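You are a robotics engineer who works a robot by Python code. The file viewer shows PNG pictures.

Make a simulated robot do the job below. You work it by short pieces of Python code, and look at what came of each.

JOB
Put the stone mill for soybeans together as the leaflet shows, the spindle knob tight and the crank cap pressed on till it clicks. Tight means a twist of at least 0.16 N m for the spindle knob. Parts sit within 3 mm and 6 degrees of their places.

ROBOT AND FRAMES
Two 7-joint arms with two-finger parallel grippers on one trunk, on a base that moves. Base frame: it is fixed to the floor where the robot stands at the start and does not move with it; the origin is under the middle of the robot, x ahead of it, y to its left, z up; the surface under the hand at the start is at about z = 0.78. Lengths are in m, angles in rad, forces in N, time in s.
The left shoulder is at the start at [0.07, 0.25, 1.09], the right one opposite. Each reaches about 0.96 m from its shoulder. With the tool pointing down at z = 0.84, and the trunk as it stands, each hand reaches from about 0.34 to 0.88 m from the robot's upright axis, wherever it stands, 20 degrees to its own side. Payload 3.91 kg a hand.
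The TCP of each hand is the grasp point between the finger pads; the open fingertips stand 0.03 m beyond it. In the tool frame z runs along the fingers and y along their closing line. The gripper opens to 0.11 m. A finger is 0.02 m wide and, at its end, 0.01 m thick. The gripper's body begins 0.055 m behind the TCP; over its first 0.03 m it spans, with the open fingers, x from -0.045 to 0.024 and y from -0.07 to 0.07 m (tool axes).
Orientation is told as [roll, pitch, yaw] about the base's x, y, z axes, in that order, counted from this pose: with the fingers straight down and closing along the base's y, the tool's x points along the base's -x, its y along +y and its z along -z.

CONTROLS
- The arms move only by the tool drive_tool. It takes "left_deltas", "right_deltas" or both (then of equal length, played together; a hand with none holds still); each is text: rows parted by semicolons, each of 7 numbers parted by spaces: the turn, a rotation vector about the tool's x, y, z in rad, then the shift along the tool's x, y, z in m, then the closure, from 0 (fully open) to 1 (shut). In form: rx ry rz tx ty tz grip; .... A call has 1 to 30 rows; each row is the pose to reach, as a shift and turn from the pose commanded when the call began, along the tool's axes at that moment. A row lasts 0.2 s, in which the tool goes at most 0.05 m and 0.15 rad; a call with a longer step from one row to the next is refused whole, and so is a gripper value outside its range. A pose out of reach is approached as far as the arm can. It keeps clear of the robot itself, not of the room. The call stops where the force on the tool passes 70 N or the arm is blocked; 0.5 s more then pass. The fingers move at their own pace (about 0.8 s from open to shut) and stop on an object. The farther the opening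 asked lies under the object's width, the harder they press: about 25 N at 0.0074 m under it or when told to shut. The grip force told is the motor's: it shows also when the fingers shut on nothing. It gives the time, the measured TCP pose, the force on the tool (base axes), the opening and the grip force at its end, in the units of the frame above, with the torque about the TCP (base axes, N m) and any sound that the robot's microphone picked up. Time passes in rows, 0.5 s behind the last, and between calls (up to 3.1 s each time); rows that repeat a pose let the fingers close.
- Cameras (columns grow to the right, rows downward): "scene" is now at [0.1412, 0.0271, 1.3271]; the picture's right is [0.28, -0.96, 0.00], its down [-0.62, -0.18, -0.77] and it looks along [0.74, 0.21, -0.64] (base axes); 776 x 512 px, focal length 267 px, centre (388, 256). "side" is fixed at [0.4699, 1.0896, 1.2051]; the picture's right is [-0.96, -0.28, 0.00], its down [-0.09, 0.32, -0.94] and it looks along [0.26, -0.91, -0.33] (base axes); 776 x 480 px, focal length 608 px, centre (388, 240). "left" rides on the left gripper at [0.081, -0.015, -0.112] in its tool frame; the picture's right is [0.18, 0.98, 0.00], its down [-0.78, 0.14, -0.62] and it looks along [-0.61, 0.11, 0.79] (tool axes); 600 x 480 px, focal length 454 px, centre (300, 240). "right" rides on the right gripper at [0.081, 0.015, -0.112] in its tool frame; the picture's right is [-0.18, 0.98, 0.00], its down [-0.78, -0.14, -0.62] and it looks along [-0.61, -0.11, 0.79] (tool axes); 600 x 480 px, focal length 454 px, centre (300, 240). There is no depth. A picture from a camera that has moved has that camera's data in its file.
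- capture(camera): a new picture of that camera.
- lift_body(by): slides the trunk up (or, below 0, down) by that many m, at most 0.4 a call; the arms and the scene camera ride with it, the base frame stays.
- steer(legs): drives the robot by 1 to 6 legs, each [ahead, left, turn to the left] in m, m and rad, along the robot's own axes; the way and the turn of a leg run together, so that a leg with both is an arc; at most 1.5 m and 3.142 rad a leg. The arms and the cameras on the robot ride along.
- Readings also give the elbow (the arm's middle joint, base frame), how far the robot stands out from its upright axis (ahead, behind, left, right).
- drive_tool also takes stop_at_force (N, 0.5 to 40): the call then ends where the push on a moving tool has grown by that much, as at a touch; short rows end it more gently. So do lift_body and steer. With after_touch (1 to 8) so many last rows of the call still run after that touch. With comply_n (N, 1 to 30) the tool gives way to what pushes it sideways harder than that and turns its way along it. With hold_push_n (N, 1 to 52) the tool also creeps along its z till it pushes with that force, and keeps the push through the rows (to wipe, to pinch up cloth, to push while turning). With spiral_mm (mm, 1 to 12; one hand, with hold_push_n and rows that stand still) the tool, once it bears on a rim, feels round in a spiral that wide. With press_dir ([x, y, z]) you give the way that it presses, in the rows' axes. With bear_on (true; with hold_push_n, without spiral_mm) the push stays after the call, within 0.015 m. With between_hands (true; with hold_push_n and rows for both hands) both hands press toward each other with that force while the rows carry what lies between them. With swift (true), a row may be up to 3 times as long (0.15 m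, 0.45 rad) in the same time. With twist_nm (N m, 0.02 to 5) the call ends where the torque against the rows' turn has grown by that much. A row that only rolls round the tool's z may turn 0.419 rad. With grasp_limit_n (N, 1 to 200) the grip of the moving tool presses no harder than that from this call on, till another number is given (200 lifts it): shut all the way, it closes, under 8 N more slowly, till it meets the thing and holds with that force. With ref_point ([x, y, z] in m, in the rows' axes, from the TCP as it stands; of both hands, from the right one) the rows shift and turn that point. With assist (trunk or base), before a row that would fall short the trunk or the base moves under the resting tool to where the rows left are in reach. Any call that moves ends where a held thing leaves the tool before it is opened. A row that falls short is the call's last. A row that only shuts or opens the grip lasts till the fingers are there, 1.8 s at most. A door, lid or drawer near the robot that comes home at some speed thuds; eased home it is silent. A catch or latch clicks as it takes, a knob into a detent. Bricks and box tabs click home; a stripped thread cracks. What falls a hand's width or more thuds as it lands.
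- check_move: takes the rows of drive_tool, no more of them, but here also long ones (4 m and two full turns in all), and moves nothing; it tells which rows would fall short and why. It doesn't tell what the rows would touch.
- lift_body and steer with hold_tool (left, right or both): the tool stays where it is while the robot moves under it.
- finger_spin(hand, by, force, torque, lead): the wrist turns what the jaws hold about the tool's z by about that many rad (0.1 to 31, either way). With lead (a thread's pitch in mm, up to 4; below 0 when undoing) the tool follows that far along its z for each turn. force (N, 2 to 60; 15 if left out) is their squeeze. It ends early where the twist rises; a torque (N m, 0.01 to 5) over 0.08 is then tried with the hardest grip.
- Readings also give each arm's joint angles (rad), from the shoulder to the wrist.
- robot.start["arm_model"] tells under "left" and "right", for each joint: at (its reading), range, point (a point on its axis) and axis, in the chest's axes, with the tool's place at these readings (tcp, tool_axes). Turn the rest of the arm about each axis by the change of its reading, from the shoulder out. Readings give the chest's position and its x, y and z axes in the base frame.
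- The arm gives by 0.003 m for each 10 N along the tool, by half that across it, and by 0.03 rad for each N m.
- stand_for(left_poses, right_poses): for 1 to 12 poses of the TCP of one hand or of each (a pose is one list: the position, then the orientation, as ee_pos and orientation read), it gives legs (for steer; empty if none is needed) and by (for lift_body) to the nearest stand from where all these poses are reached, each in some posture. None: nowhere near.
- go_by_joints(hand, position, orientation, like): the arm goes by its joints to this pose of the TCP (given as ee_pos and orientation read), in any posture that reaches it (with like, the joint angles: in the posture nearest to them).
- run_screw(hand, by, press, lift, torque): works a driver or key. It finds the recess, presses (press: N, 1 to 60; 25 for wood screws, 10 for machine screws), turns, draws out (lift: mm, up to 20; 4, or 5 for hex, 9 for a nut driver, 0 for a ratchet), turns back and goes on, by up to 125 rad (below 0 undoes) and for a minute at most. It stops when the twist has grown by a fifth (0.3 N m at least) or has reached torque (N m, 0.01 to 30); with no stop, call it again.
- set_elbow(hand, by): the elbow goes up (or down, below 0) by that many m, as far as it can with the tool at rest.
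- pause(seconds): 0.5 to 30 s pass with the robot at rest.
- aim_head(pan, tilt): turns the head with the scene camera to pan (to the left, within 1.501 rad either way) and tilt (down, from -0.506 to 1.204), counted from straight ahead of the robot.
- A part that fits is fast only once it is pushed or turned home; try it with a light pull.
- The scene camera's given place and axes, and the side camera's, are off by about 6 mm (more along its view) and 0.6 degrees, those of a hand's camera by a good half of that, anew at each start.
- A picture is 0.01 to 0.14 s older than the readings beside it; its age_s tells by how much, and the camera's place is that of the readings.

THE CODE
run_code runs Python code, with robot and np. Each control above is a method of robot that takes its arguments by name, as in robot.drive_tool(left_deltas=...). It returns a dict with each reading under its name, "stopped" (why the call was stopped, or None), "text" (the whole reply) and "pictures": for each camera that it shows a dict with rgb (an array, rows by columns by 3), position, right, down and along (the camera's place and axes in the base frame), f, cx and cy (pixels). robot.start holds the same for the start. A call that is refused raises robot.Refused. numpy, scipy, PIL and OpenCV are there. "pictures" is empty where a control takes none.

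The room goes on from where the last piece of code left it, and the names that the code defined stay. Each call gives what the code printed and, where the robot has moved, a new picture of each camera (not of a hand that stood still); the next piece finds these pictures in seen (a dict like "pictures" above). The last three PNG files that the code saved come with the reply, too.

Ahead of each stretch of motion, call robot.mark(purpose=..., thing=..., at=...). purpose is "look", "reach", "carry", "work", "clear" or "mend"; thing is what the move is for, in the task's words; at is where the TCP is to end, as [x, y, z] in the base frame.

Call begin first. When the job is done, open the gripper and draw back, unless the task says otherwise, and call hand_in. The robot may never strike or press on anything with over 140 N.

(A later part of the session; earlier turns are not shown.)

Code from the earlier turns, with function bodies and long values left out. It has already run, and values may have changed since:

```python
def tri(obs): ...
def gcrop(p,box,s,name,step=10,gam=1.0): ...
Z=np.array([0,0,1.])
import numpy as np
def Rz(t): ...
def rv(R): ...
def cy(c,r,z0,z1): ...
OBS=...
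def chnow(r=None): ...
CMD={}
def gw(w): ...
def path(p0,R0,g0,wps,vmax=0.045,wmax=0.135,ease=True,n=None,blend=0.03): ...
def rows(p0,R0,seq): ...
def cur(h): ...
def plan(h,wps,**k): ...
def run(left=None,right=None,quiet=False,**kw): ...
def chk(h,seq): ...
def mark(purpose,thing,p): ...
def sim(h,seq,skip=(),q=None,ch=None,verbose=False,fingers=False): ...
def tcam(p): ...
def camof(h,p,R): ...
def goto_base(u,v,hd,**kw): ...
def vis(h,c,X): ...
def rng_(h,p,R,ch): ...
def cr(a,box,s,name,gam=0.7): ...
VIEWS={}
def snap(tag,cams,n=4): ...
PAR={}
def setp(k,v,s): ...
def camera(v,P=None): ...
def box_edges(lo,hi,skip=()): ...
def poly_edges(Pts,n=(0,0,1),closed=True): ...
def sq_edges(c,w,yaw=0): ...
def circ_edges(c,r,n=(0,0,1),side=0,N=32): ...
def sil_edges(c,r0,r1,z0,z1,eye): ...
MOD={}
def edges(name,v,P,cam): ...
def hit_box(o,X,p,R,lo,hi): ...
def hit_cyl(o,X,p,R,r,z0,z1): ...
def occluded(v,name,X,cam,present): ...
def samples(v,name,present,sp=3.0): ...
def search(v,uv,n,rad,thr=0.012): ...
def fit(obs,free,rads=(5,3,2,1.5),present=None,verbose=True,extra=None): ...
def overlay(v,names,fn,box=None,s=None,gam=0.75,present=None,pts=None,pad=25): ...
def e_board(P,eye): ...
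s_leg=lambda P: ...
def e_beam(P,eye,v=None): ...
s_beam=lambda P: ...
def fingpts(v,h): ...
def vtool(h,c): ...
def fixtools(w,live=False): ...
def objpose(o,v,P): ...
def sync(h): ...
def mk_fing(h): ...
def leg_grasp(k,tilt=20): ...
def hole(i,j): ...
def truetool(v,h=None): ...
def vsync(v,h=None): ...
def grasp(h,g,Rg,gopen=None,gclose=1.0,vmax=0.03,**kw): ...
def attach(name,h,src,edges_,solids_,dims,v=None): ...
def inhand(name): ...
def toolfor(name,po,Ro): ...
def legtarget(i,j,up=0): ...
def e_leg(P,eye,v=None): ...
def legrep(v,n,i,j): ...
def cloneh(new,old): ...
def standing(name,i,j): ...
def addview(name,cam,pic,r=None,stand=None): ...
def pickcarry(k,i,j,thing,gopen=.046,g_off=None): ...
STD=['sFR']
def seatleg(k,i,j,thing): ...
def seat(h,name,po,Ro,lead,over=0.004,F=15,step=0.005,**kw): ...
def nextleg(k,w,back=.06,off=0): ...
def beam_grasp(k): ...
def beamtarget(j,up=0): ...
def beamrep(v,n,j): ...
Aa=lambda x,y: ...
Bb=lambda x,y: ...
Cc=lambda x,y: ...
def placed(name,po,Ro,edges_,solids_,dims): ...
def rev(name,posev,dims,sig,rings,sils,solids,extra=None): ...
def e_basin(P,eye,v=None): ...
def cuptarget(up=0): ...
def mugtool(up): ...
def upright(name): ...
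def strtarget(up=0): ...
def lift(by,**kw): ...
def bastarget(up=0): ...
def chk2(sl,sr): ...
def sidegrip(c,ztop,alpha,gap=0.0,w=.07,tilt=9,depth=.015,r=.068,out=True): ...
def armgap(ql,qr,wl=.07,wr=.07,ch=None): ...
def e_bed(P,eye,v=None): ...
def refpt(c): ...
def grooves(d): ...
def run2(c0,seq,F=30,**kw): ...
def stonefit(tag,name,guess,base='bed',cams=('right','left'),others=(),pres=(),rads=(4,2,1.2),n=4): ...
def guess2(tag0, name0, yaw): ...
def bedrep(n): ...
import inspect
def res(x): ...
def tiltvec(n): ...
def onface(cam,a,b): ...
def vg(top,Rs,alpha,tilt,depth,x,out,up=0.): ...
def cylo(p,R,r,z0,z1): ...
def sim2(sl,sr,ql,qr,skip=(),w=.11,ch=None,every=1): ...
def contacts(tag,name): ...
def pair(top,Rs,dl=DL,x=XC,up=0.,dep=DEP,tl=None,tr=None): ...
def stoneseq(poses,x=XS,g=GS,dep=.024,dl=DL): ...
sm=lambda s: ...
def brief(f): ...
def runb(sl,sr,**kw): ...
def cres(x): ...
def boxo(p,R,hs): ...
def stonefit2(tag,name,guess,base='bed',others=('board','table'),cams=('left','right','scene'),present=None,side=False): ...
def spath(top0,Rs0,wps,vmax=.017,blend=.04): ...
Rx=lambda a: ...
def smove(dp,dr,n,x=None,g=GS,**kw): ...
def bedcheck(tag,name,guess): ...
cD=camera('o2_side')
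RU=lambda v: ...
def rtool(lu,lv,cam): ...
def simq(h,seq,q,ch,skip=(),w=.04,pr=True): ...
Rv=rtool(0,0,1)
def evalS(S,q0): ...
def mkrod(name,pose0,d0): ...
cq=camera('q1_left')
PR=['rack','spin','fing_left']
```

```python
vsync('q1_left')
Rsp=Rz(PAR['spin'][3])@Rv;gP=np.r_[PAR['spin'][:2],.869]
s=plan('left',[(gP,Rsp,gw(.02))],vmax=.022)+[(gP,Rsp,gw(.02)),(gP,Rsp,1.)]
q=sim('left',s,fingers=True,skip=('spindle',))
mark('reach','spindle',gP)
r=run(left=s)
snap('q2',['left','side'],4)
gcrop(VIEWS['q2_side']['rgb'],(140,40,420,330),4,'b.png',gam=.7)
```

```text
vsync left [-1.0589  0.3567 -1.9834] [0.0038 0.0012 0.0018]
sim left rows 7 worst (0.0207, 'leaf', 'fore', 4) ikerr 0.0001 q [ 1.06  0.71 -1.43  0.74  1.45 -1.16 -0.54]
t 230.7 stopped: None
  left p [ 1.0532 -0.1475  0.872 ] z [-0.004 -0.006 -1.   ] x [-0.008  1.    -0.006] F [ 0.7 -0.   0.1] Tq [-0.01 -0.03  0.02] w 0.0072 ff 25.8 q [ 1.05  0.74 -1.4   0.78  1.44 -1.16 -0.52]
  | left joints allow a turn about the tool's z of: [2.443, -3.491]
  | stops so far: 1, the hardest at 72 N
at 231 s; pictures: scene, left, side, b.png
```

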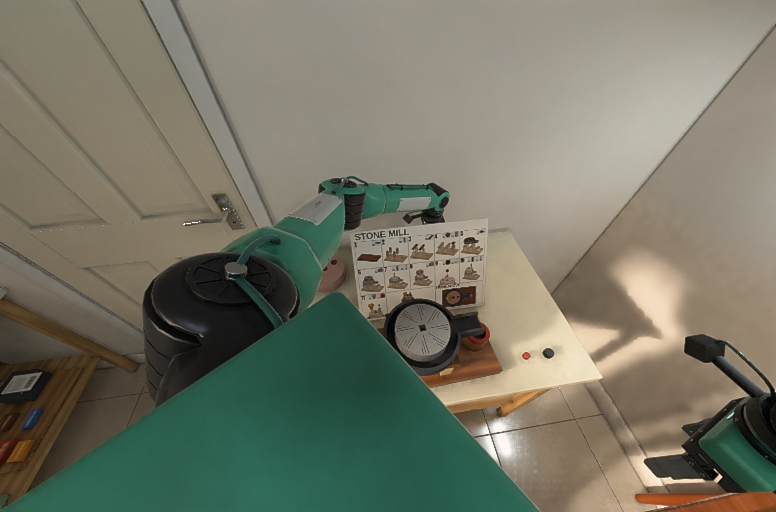

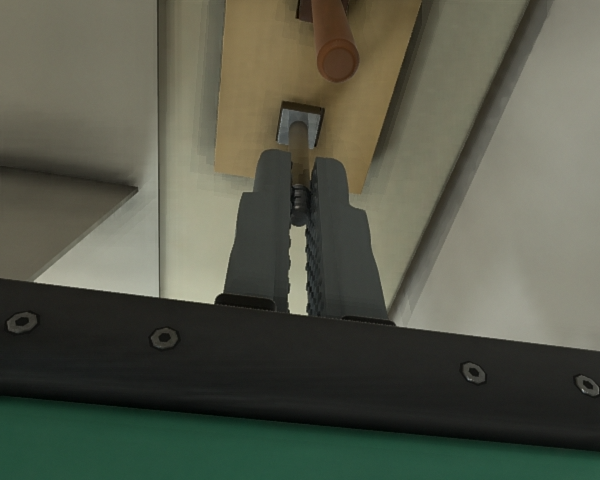

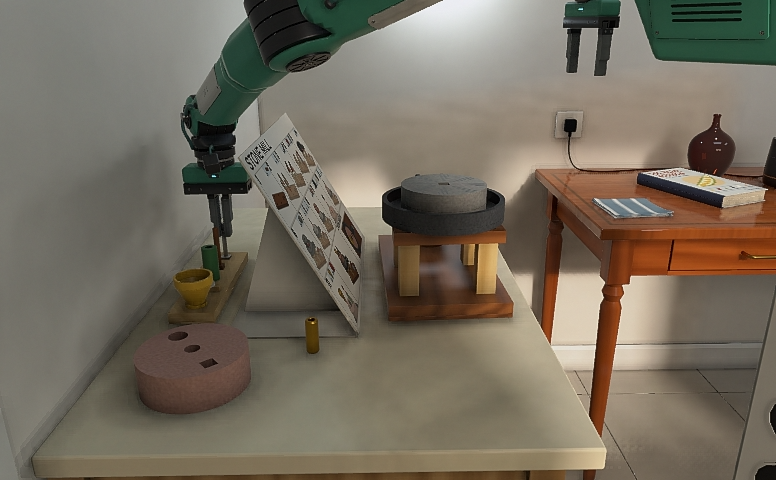

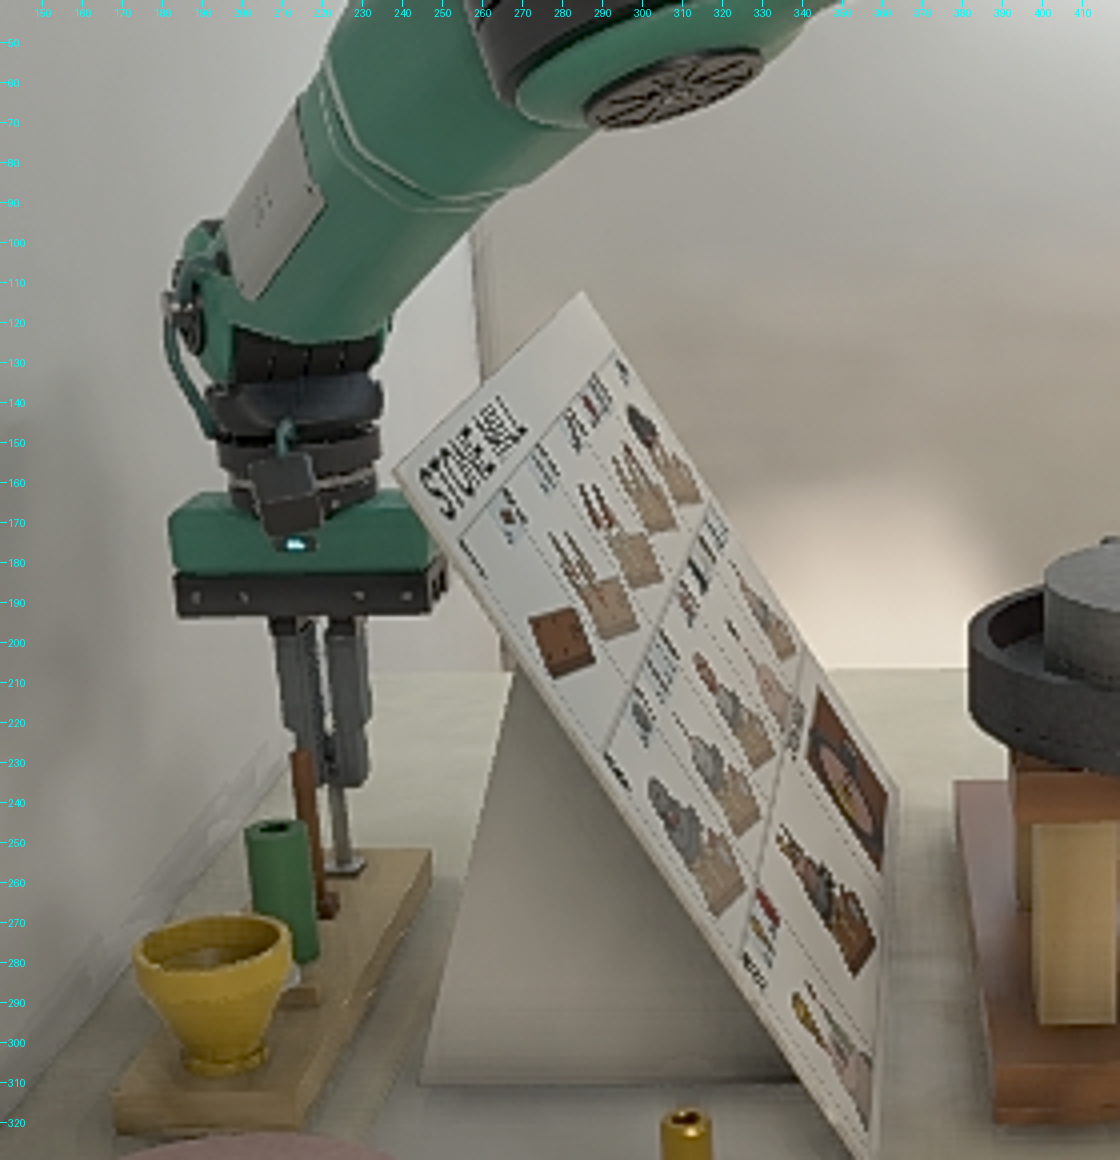

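```python
fit({'q2_left':['rack','spin']},['view_q2_left'],rads=(6,4,2,1.5),present=PR)
keep=CMD['left'];CMD['left']=truetool('q2_left','left');print((CMD['left'][0]-keep[0])*1000)
attach('h_sp','left',objpose(MOD['spin'],None,PAR),MOD['spin']['edges'],MOD['spin']['solids'],MOD['spin']['dims']);CMD['left']=keep
bedtop=PAR['bedW'][:3]+[0,0,.0399];Rhole=Rz(PAR['bedW'][3])
pH,RH=toolfor('h_sp',bedtop+[0,0,.029],Rhole)
p0,R0=CMD['left']
s=[(p0+[0,0,z],R0,1) for z in(.006,.016,.032)]
s+=path(s[-1][0],R0,1,[(np.array([1.053,-.14,1.165]),R0,1),(np.array([.88,-.09,1.18]),RH,1),(pH+[0.01,0,.06],RH,1),(pH,RH,1)],blend=.05)
q=sim('left',s,fingers=True,skip=('spindle',));t_=chk('left',s)
print(min(OBS['leaf'](np.array([a[0]-[0,0,z] for z in(.09,.06)])).min() for a in s),pH)
mark('carry','spindle',pH)
r=run(left=s)
snap('q3',['left','side','scene'],6)
gcrop(VIEWS['q3_left']['rgb'],(200,40,400,240),6,'a.png',gam=.7)
gcrop(VIEWS['q3_side']['rgb'],(400,110,490,210),10,'b.png',gam=.7)
```

```text
{'q2_left': (82, 0.33)}
[ 0.3171 -2.2087  3.4073]
sim left rows 22 worst (0.0248, 'leaf', 'fore', 0) ikerr 0.0001 q [ 1.16  1.1  -1.49  2.39  1.24 -1.51  0.78]
check left : every row is in reach
0.038005564863456576 [ 0.6641 -0.0297  1.0662]
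t 236.1 stopped: None
  left p [ 0.6634 -0.0295  1.0691] z [-0.005 -0.011 -1.   ] x [-0.057  0.998 -0.011] F [-0.1 -0.1 -0.3] Tq [0.01 0.01 0.01] w 0.0072 ff 24.9 q [ 1.2   1.11 -1.51  2.4   1.25 -1.5   0.78]
  | left joints allow a turn about the tool's z of: [3.84, -2.269]
  | stops so far: 1, the hardest at 72 N
at 236 s; pictures: scene, left, side, a.png, b.png
```

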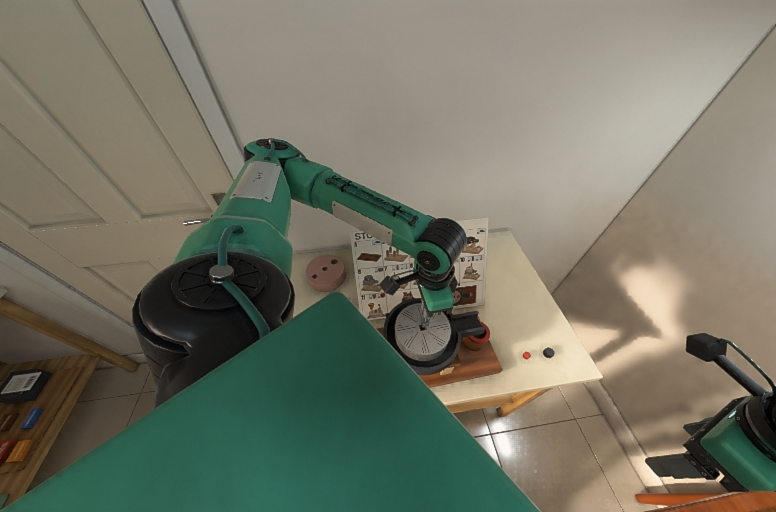

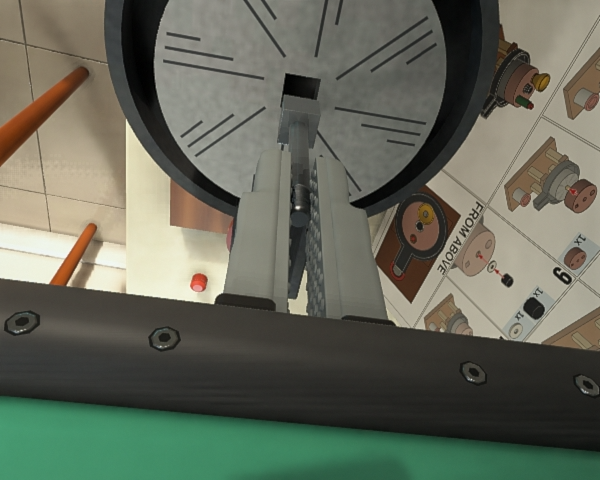

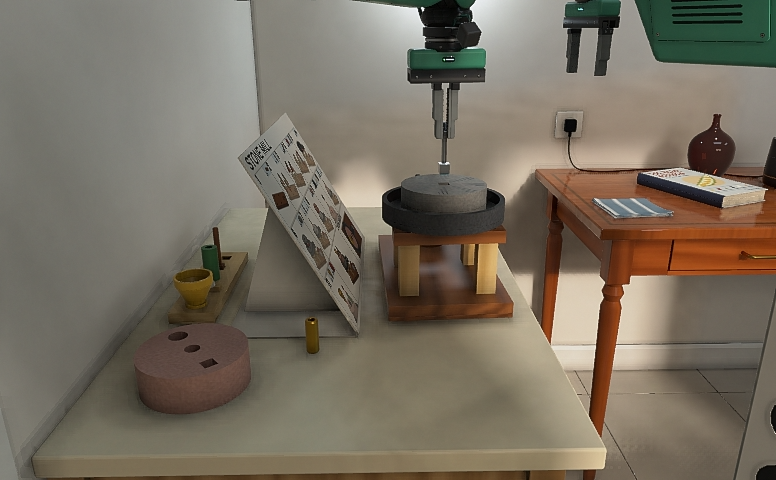

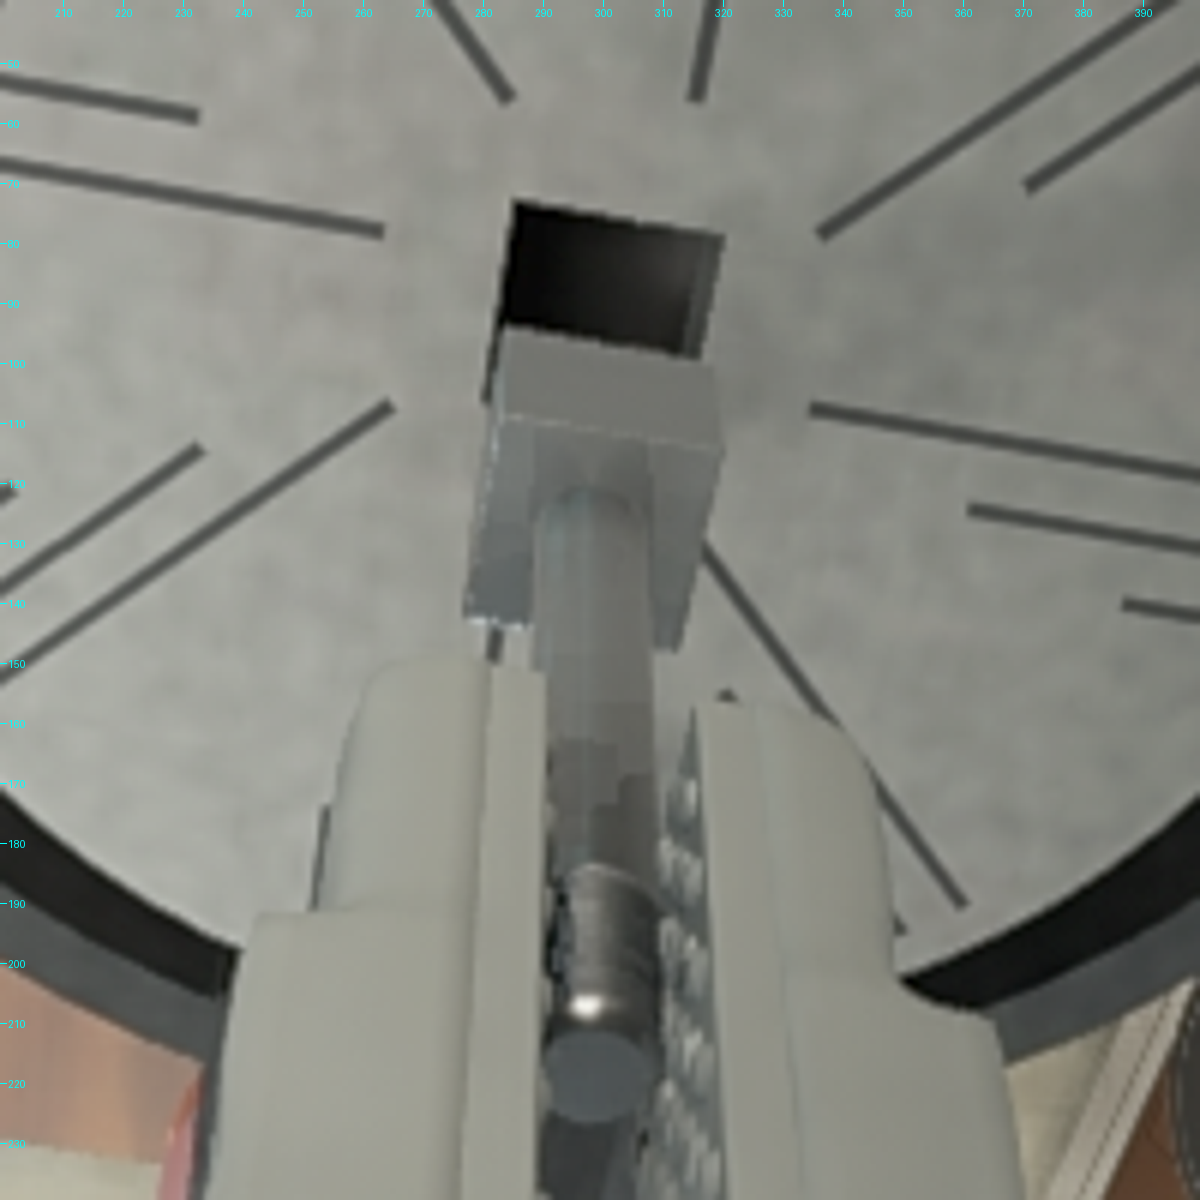

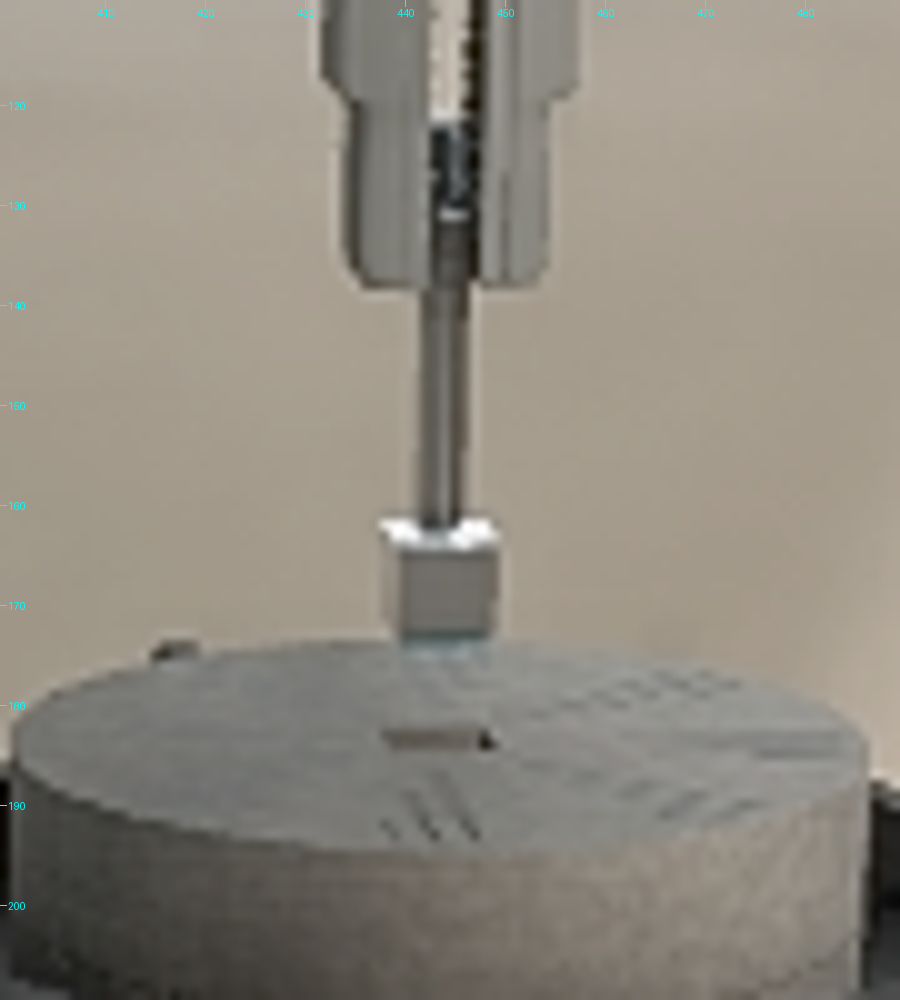

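```python
setp('d_spin',[.0080,.0145,.004,.063],[.0002,.002,.0001,.001])
PM=['bedW','bas2','board','h_sp','fing_left','table','runner']+STD
fit({'q3_left':['bedW','bas2'],'q3_side':['bedW','bas2']},['view_q3_left'],rads=(8,5,3,2,1.5),present=PM)
fit({'q3_left':['bedW','bas2','h_sp'],'q3_side':['h_sp']},['view_q3_left','h_sp','d_spin'],rads=(3,2,1.5),present=PM)
def rep(name,view,pt,Rt=None,off=0):
    po,Ro=objpose(MOD[name],view,PAR);print(name,'off mm',(po+Ro[:,2]*off-pt)*1000,'rot deg',np.degrees(rv(Ro@Rt.T)) if Rt is not None else np.degrees(np.cross(Z,Ro[:,2])));return po,Ro
rep('h_sp','q3_left',bedtop,Rhole,-.016)
overlay('q3_left',['bedW','h_sp'],'a.png',present=PM,box=(250,60,350,235),s=6)
overlay('q3_side',['bedW','h_sp'],'b.png',present=PM,box=(400,110,490,210),s=9)
```

```text
{'q3_left': (502, 0.15), 'q3_side': (346, 0.2)}
h_sp [ 0.0018 -0.0014  0.0695 -0.0103 -0.0045  0.0034] +- [ 0.7  0.1  0.7 12.3  3.8 14.5]
d_spin [0.0081 0.015  0.0039 0.0628] +- [0.1 1.  0.1 0.9]
{'q3_left': (578, 0.15), 'q3_side': (31, 0.2)}
h_sp off mm [-0.1333 -1.5544 15.8786] rot deg [-0.7749  0.0942 -0.0465]
a.png q3_left box (250, 60, 350, 235) scale 6.000
b.png q3_side box (400, 110, 490, 210) scale 9.000
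at 236 s; pictures: a.png, b.png
```

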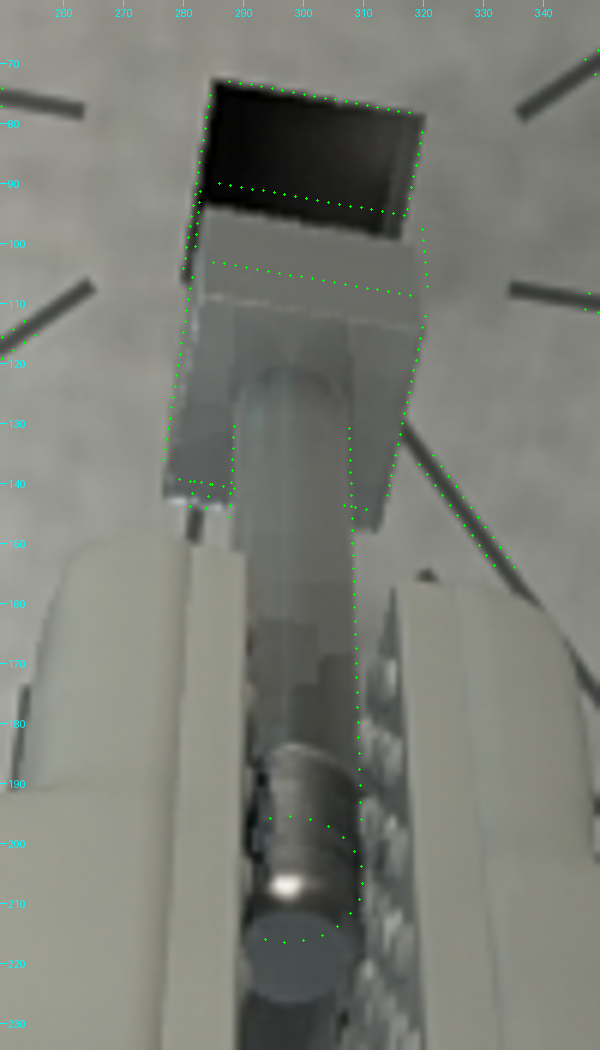

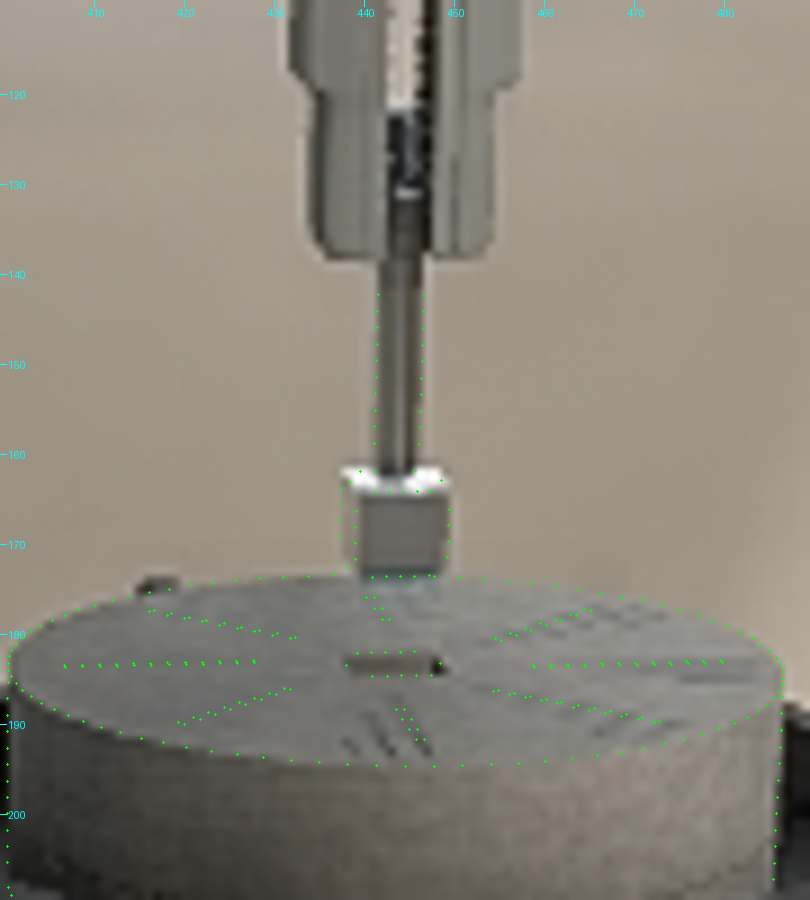

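```python
setp('h_sp',[-.0005,-.0014,.0690,0,0,0],[.002]*3+[.02]*3);setp('d_spin',[.0080,.0150,.004,.063],[.0001,.002,.0001,.001])
fit({'q3_left':['bedW','bas2','h_sp'],'q3_side':['h_sp']},['view_q3_left','h_sp','d_spin'],rads=(4,3,2,1.5),present=PM)
rep('h_sp','q3_left',bedtop,Rhole,-.016)
overlay('q3_left',['bedW','h_sp'],'a.png',present=PM,box=(250,60,350,235),s=6)
```

```text
h_sp [ 0.     -0.0013  0.0688  0.0037  0.006  -0.0041] +- [ 0.4  0.1  0.7  9.7  5.  12.4]
d_spin [0.008  0.0158 0.004  0.0634] +- [0.1 0.7 0.1 0.8]
{'q3_left': (591, 0.15), 'q3_side': (31, 0.49)}
h_sp off mm [-0.122  -3.1382 16.6416] rot deg [-0.0124  0.7495 -0.4796]
a.png q3_left box (250, 60, 350, 235) scale 6.000
at 236 s; pictures: a.png
```

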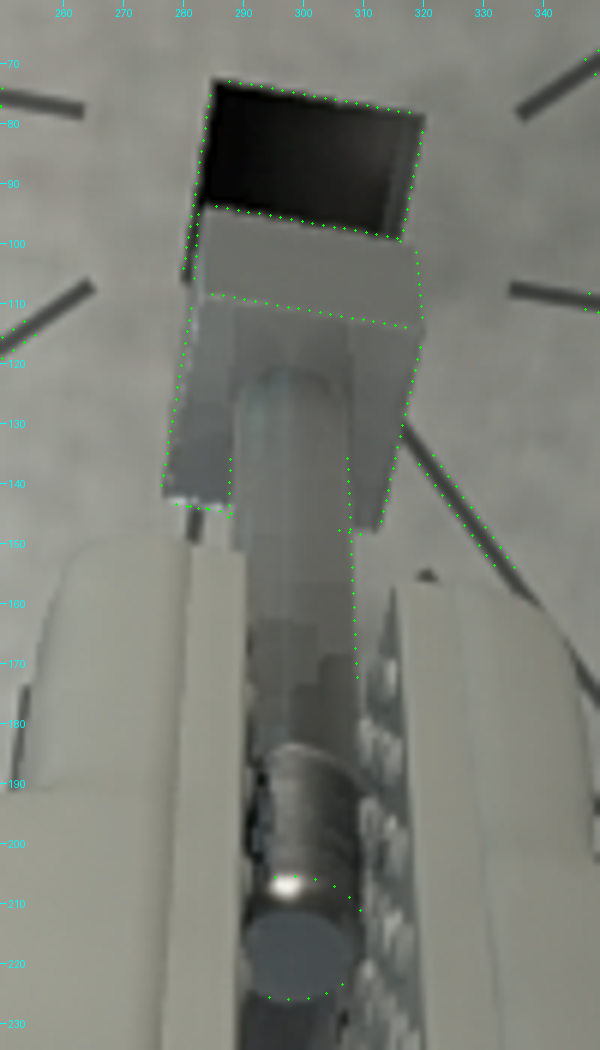

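```python
vsync('q3_left')
p,R=toolfor('h_sp',bedtop+[0,0,.0215],Rhole)
r=run(left=[(p+[0,0,.004],R,1),(p,R,1)])
snap('q4',['left'],4)
fit({'q4_left':['bedW','bas2']},['view_q4_left'],rads=(8,5,3,2,1.5),present=PM)
rep('h_sp','q4_left',bedtop,Rhole,-.016)
overlay('q4_left',['bedW','h_sp'],'a.png',present=PM,box=(250,60,350,235),s=6)
```

```text
vsync left [ 0.5662 -0.0346  2.7924] [-0.0035  0.0069 -0.0043]
t 236.9 stopped: None
  left p [ 0.6636 -0.0265  1.0571] z [ 0.01  -0.011 -1.   ] x [-0.067  0.998 -0.012] F [ 0.  -0.3 -0.7] Tq [ 0.01 -0.02  0.  ] w 0.0072 ff 25.6 q [ 1.17  1.1  -1.52  2.41  1.2  -1.5   0.81]
  | left joints allow a turn about the tool's z of: [3.84, -2.269]
  | stops so far: 1, the hardest at 72 N
{'q4_left': (512, 0.15)}
h_sp off mm [-0.6101 -0.3754  4.4135] rot deg [-0.0924 -0.2223  0.0365]
a.png q4_left box (250, 60, 350, 235) scale 6.000
at 237 s; pictures: scene, left, side, a.png
```

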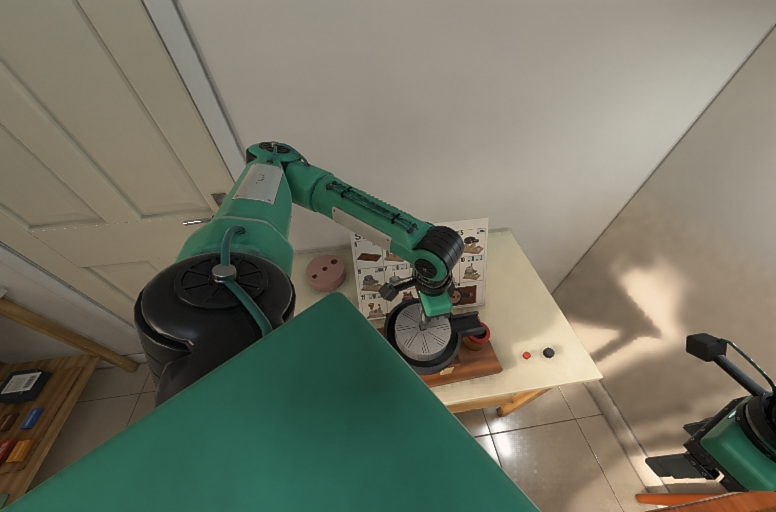

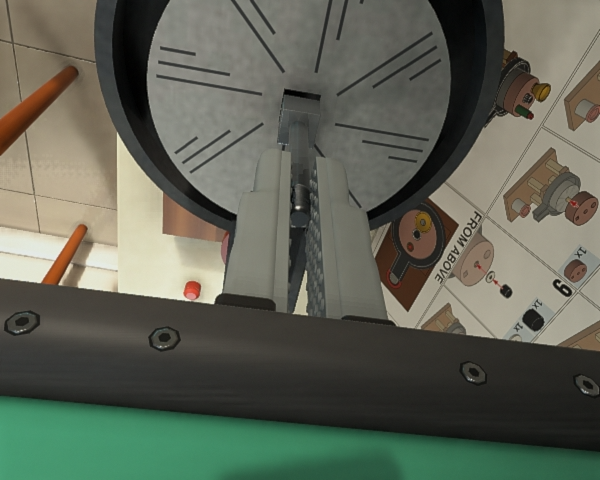

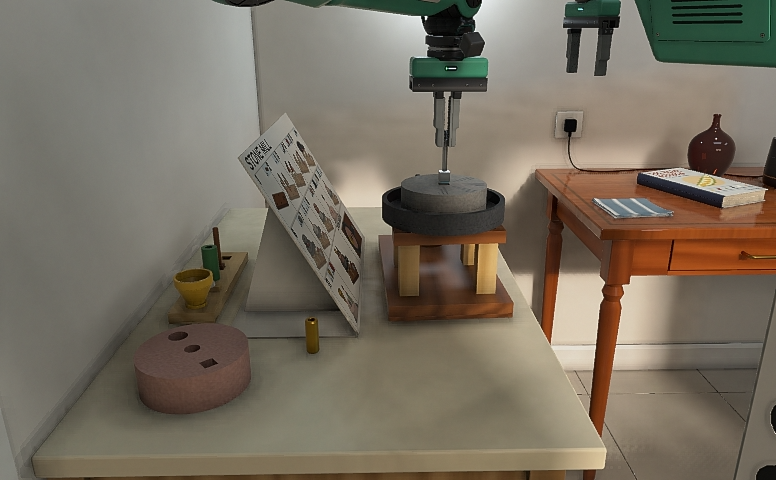

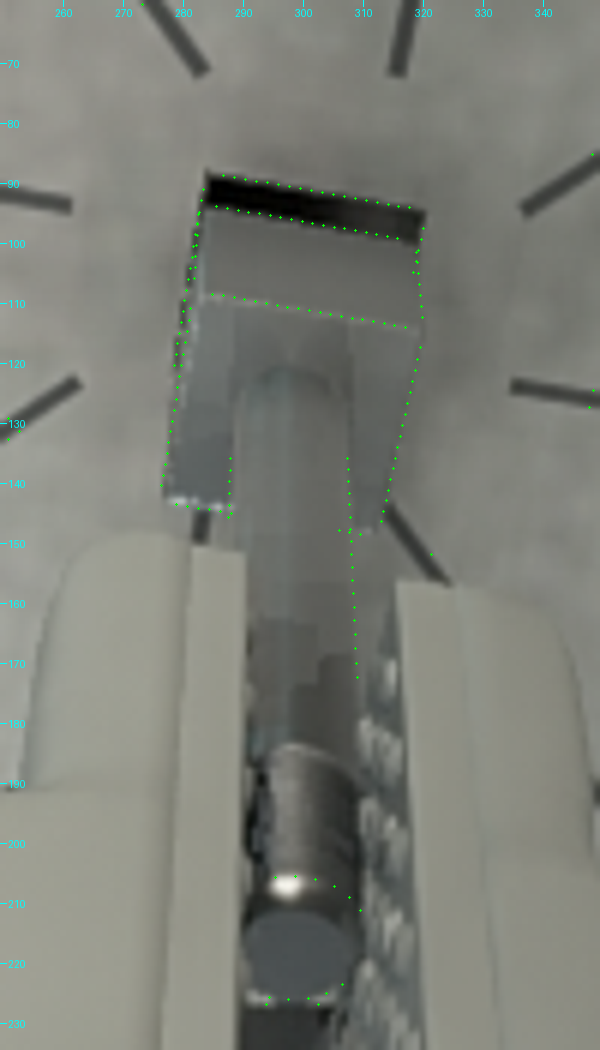

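```python
vsync('q4_left')
r=seat('left','h_sp',bedtop,Rhole,lead=.018,over=.005,F=12,step=.004)
snap('q5',['left','side'],4)
fit({'q5_left':['bedW','bas2']},['view_q5_left'],rads=(8,5,3,2,1.5),present=PM)
cloneh('h_sp2','h_sp');PM2=[k if k!='h_sp' else 'h_sp2' for k in PM]
fit({'q5_left':['h_sp2'],'q5_side':['h_sp2']},['h_sp2'],rads=(3,2,1.5),present=PM2)
rep('h_sp2','q5_left',bedtop,Rhole)
overlay('q5_left',['bedW','h_sp2'],'a.png',present=PM2,box=(250,60,350,235),s=6)
```

```text
vsync left [-0.9446 -0.2368 -1.0887] [-0.0016 -0.0039  0.0006]
t 238.7 stopped: None
  left p [ 0.6639 -0.0251  1.037 ] z [ 0.007 -0.015 -1.   ] x [-0.064  0.998 -0.015] F [-0.1 -0.1 10.5] Tq [ 0.04  0.02 -0.02] w 0.0072 ff 25.1 q [ 1.13  1.1  -1.55  2.38  1.14 -1.46  0.79]
  | left joints allow a turn about the tool's z of: [3.84, -2.269]
  | stops so far: 1, the hardest at 72 N
  off seat mm [-0.0432 -0.7986 -0.9279] deg [-0.0479 -0.4323  0.0561]
{'q5_left': (542, 0.14)}
h_sp2 [ 0.0004 -0.0011  0.0684  0.0075 -0.0003 -0.0031] +- [ 0.3  0.1  0.7  4.4  4.  15. ]
{'q5_left': (72, 0.15), 'q5_side': (19, 0.11)}
h_sp2 off mm [ 0.3857  0.3253 -0.4767] rot deg [ 0.121  -0.4567  0.05  ]
a.png q5_left box (250, 60, 350, 235) scale 6.000
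at 239 s; pictures: scene, left, side, a.png
```

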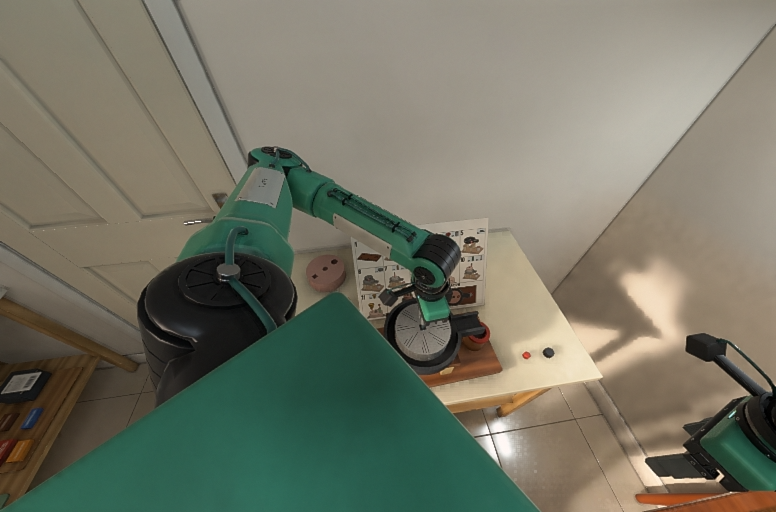

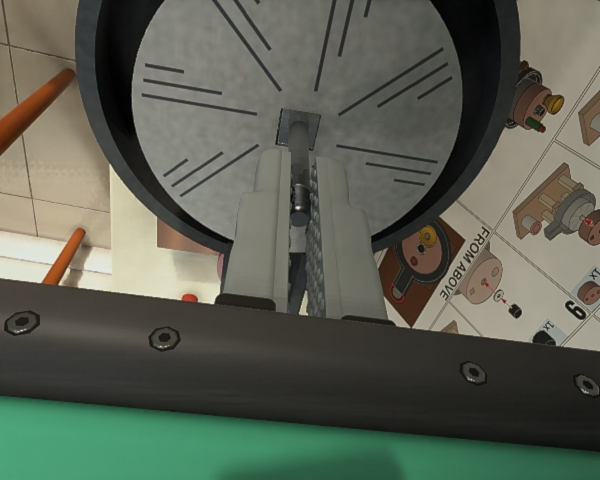

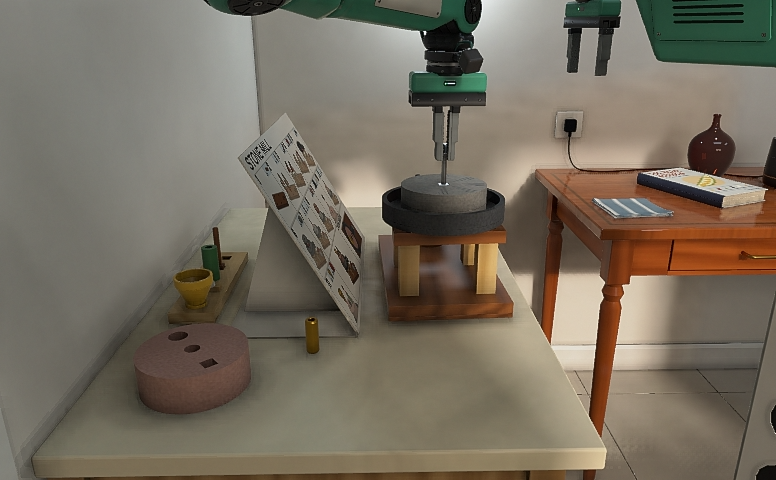

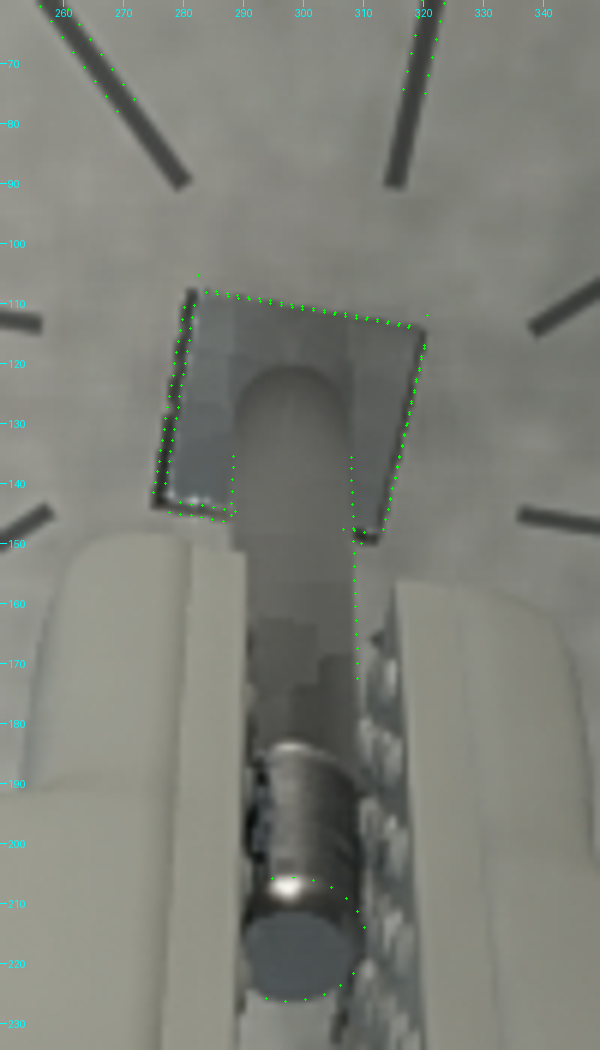

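```python
OBS.pop('spindle',None);OBS['spM']=cy(bedtop[:2],.004,.966,1.03)
pb_=PAR['bush'][:3].copy();print(pb_)
Rbu=rtool(0,20,1);gU=pb_+[0,0,.034]-Rbu[:,2]*.016
p0,R0=CMD['left']
hU=gU-Rbu[:,2]*.042
s=[(p0,R0,gw(.03))]+path(p0,R0,gw(.03),[(p0+[0,0,.05],R0,gw(.035)),(np.array([.73,.10,1.09]),rtool(0,8,1),gw(.04)),(np.array([.845,.225,.99]),Rbu,gw(.04)),(hU,Rbu,gw(.04))],blend=.04)
q=sim('left',s[2:],fingers=True);t_=chk('left',s)
q=simq('left',[(hU,Rbu),(gU,Rbu)],q,chnow(),skip=('bush',))
for a in s: print(a[0])
```

```text
[0.8597 0.1669 0.7797]
sim left rows 13 worst (0.0141, 'spM', 'fing', 0) ikerr 0.0090 q [ 0.69  1.62 -1.75  1.91  1.16 -0.24 -0.09]
check left : left hand would fall short: row 5, 6, 7 (row 5: joint 4 at its end (1 is at the shoulder); short by 0.011 m and 0.017 rad; another posture of the arm reaches the last pose; with assist the robot looks for a place from which the rows are in reach)
   left 2 (0.0171, 'table', 'fing', 1) ik 0.0000 q [ 0.69  1.52 -1.78  1.82  1.02 -0.21  0.06] margin j4 0.60 elbow [0.85 0.43 1.33]
[ 0.6636 -0.0274  1.0354]
[ 0.6636 -0.0274  1.0497]
[ 0.6678 -0.0194  1.0711]
[0.6811 0.0061 1.0863]
[0.7008 0.044  1.088 ]
[0.7211 0.0812 1.0873]
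[0.7437 0.1138 1.0768]
[0.7685 0.1418 1.0565]
[0.7936 0.1691 1.0347]
[0.8187 0.1964 1.0128]
[0.8389 0.2139 0.9863]
[0.8497 0.2128 0.9511]
[0.8546 0.1999 0.9103]
[0.8581 0.191  0.8817]
[0.8597 0.1867 0.8682]
at 239 s; pictures: scene, side
```

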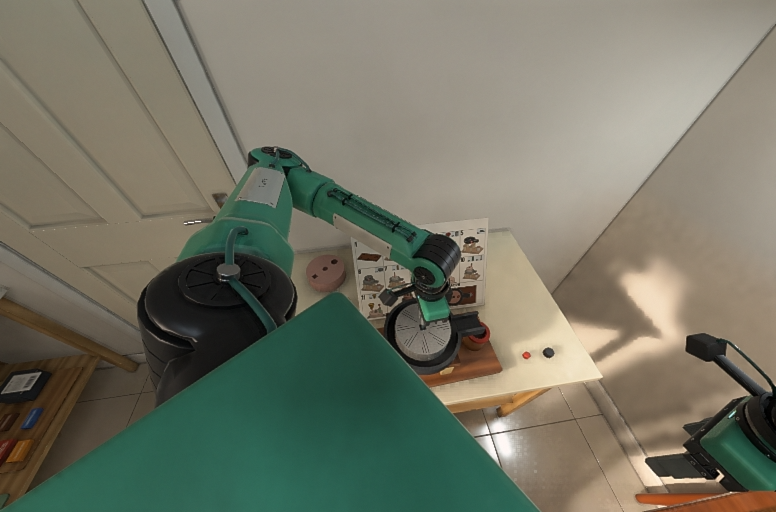

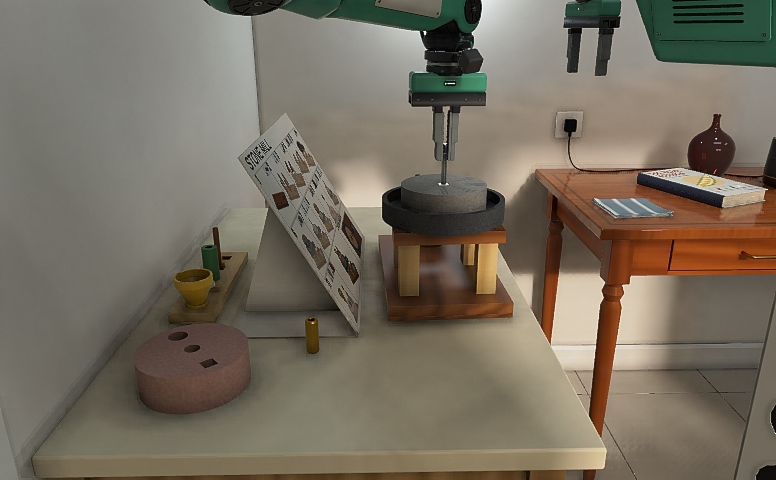

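```python
Rbu=rtool(0,18,1);gU=pb_+[0,0,.034]-Rbu[:,2]*.016;hU=gU-Rbu[:,2]*.042
s=[(p0,R0,gw(.03))]+path(p0,R0,gw(.03),[(p0+[0,0,.05],R0,gw(.035)),(np.array([.775,.04,1.085]),Rv,gw(.04)),(np.array([.845,.215,1.0]),rtool(0,14,1),gw(.04)),(hU,Rbu,gw(.04))],blend=.04)
q=sim('left',s[2:],fingers=True,skip=('spM',));t_=chk('left',s)
q=simq('left',[(hU,Rbu),(gU,Rbu)],q,chnow(),skip=('bush','table'))
```

```text
sim left rows 13 worst (0.0176, 'bush', 'fing', 12) ikerr 0.0001 q [ 0.97  1.62 -1.99  1.92  1.15 -0.31 -0.09]
check left : every row is in reach
   left 2 (0.0156, 'leaf', 'body', 1) ik 0.0001 q [ 0.95  1.51 -2.04  1.83  1.01 -0.25  0.09] margin j3 0.53 elbow [0.85 0.42 1.33]
at 239 s; pictures: scene, side
```

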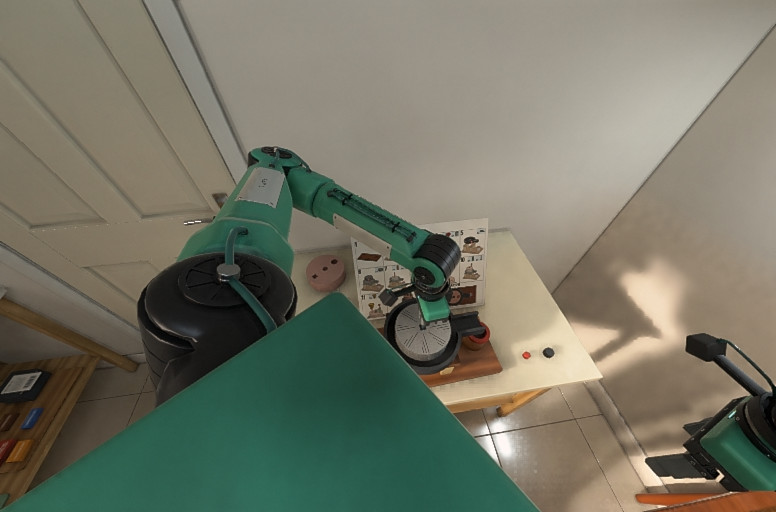

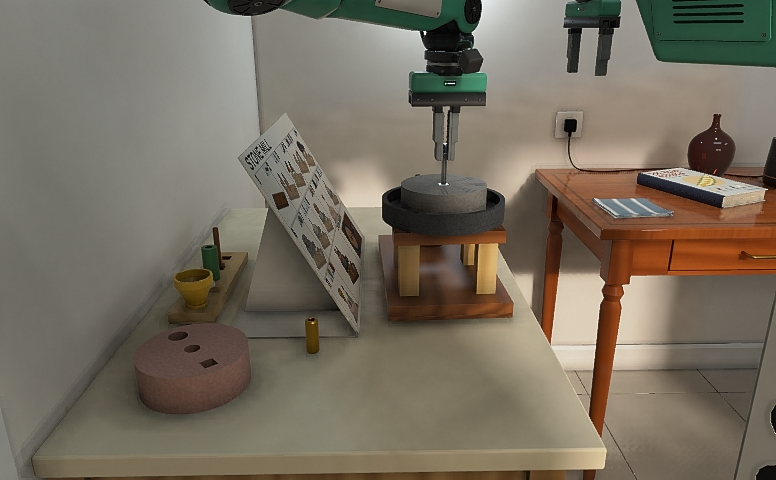

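```python
CMD['left']=(p0-[0,0,.003],R0)
mark('reach','bush',gU)
r=run(left=s)
snap('r1',['left','side','scene'],5)
setp('bush',PAR['bush'],[.002,.002,.0005])
PB=['bush','fing_left','table','runner']
overlay('r1_left',['bush','runner'],'a.png',present=PB,box=(150,0,600,300))
```

```text
t 242.0 stopped: None
  left p [0.8593 0.1868 0.8666] z [-0.008 -0.306 -0.952] x [-0.009  0.952 -0.306] F [-0.4 -0.1 -0.8] Tq [-0.02  0.01  0.  ] w 0.0403 ff 0.0 q [ 0.92  1.62 -1.95  1.92  1.15 -0.31 -0.08]
  | left joints allow a turn about the tool's z of: [2.967, -3.142]
  | stops so far: 1, the hardest at 72 N
a.png r1_left box (150, 0, 600, 300) scale 2.889
at 242 s; pictures: scene, left, side, a.png
```

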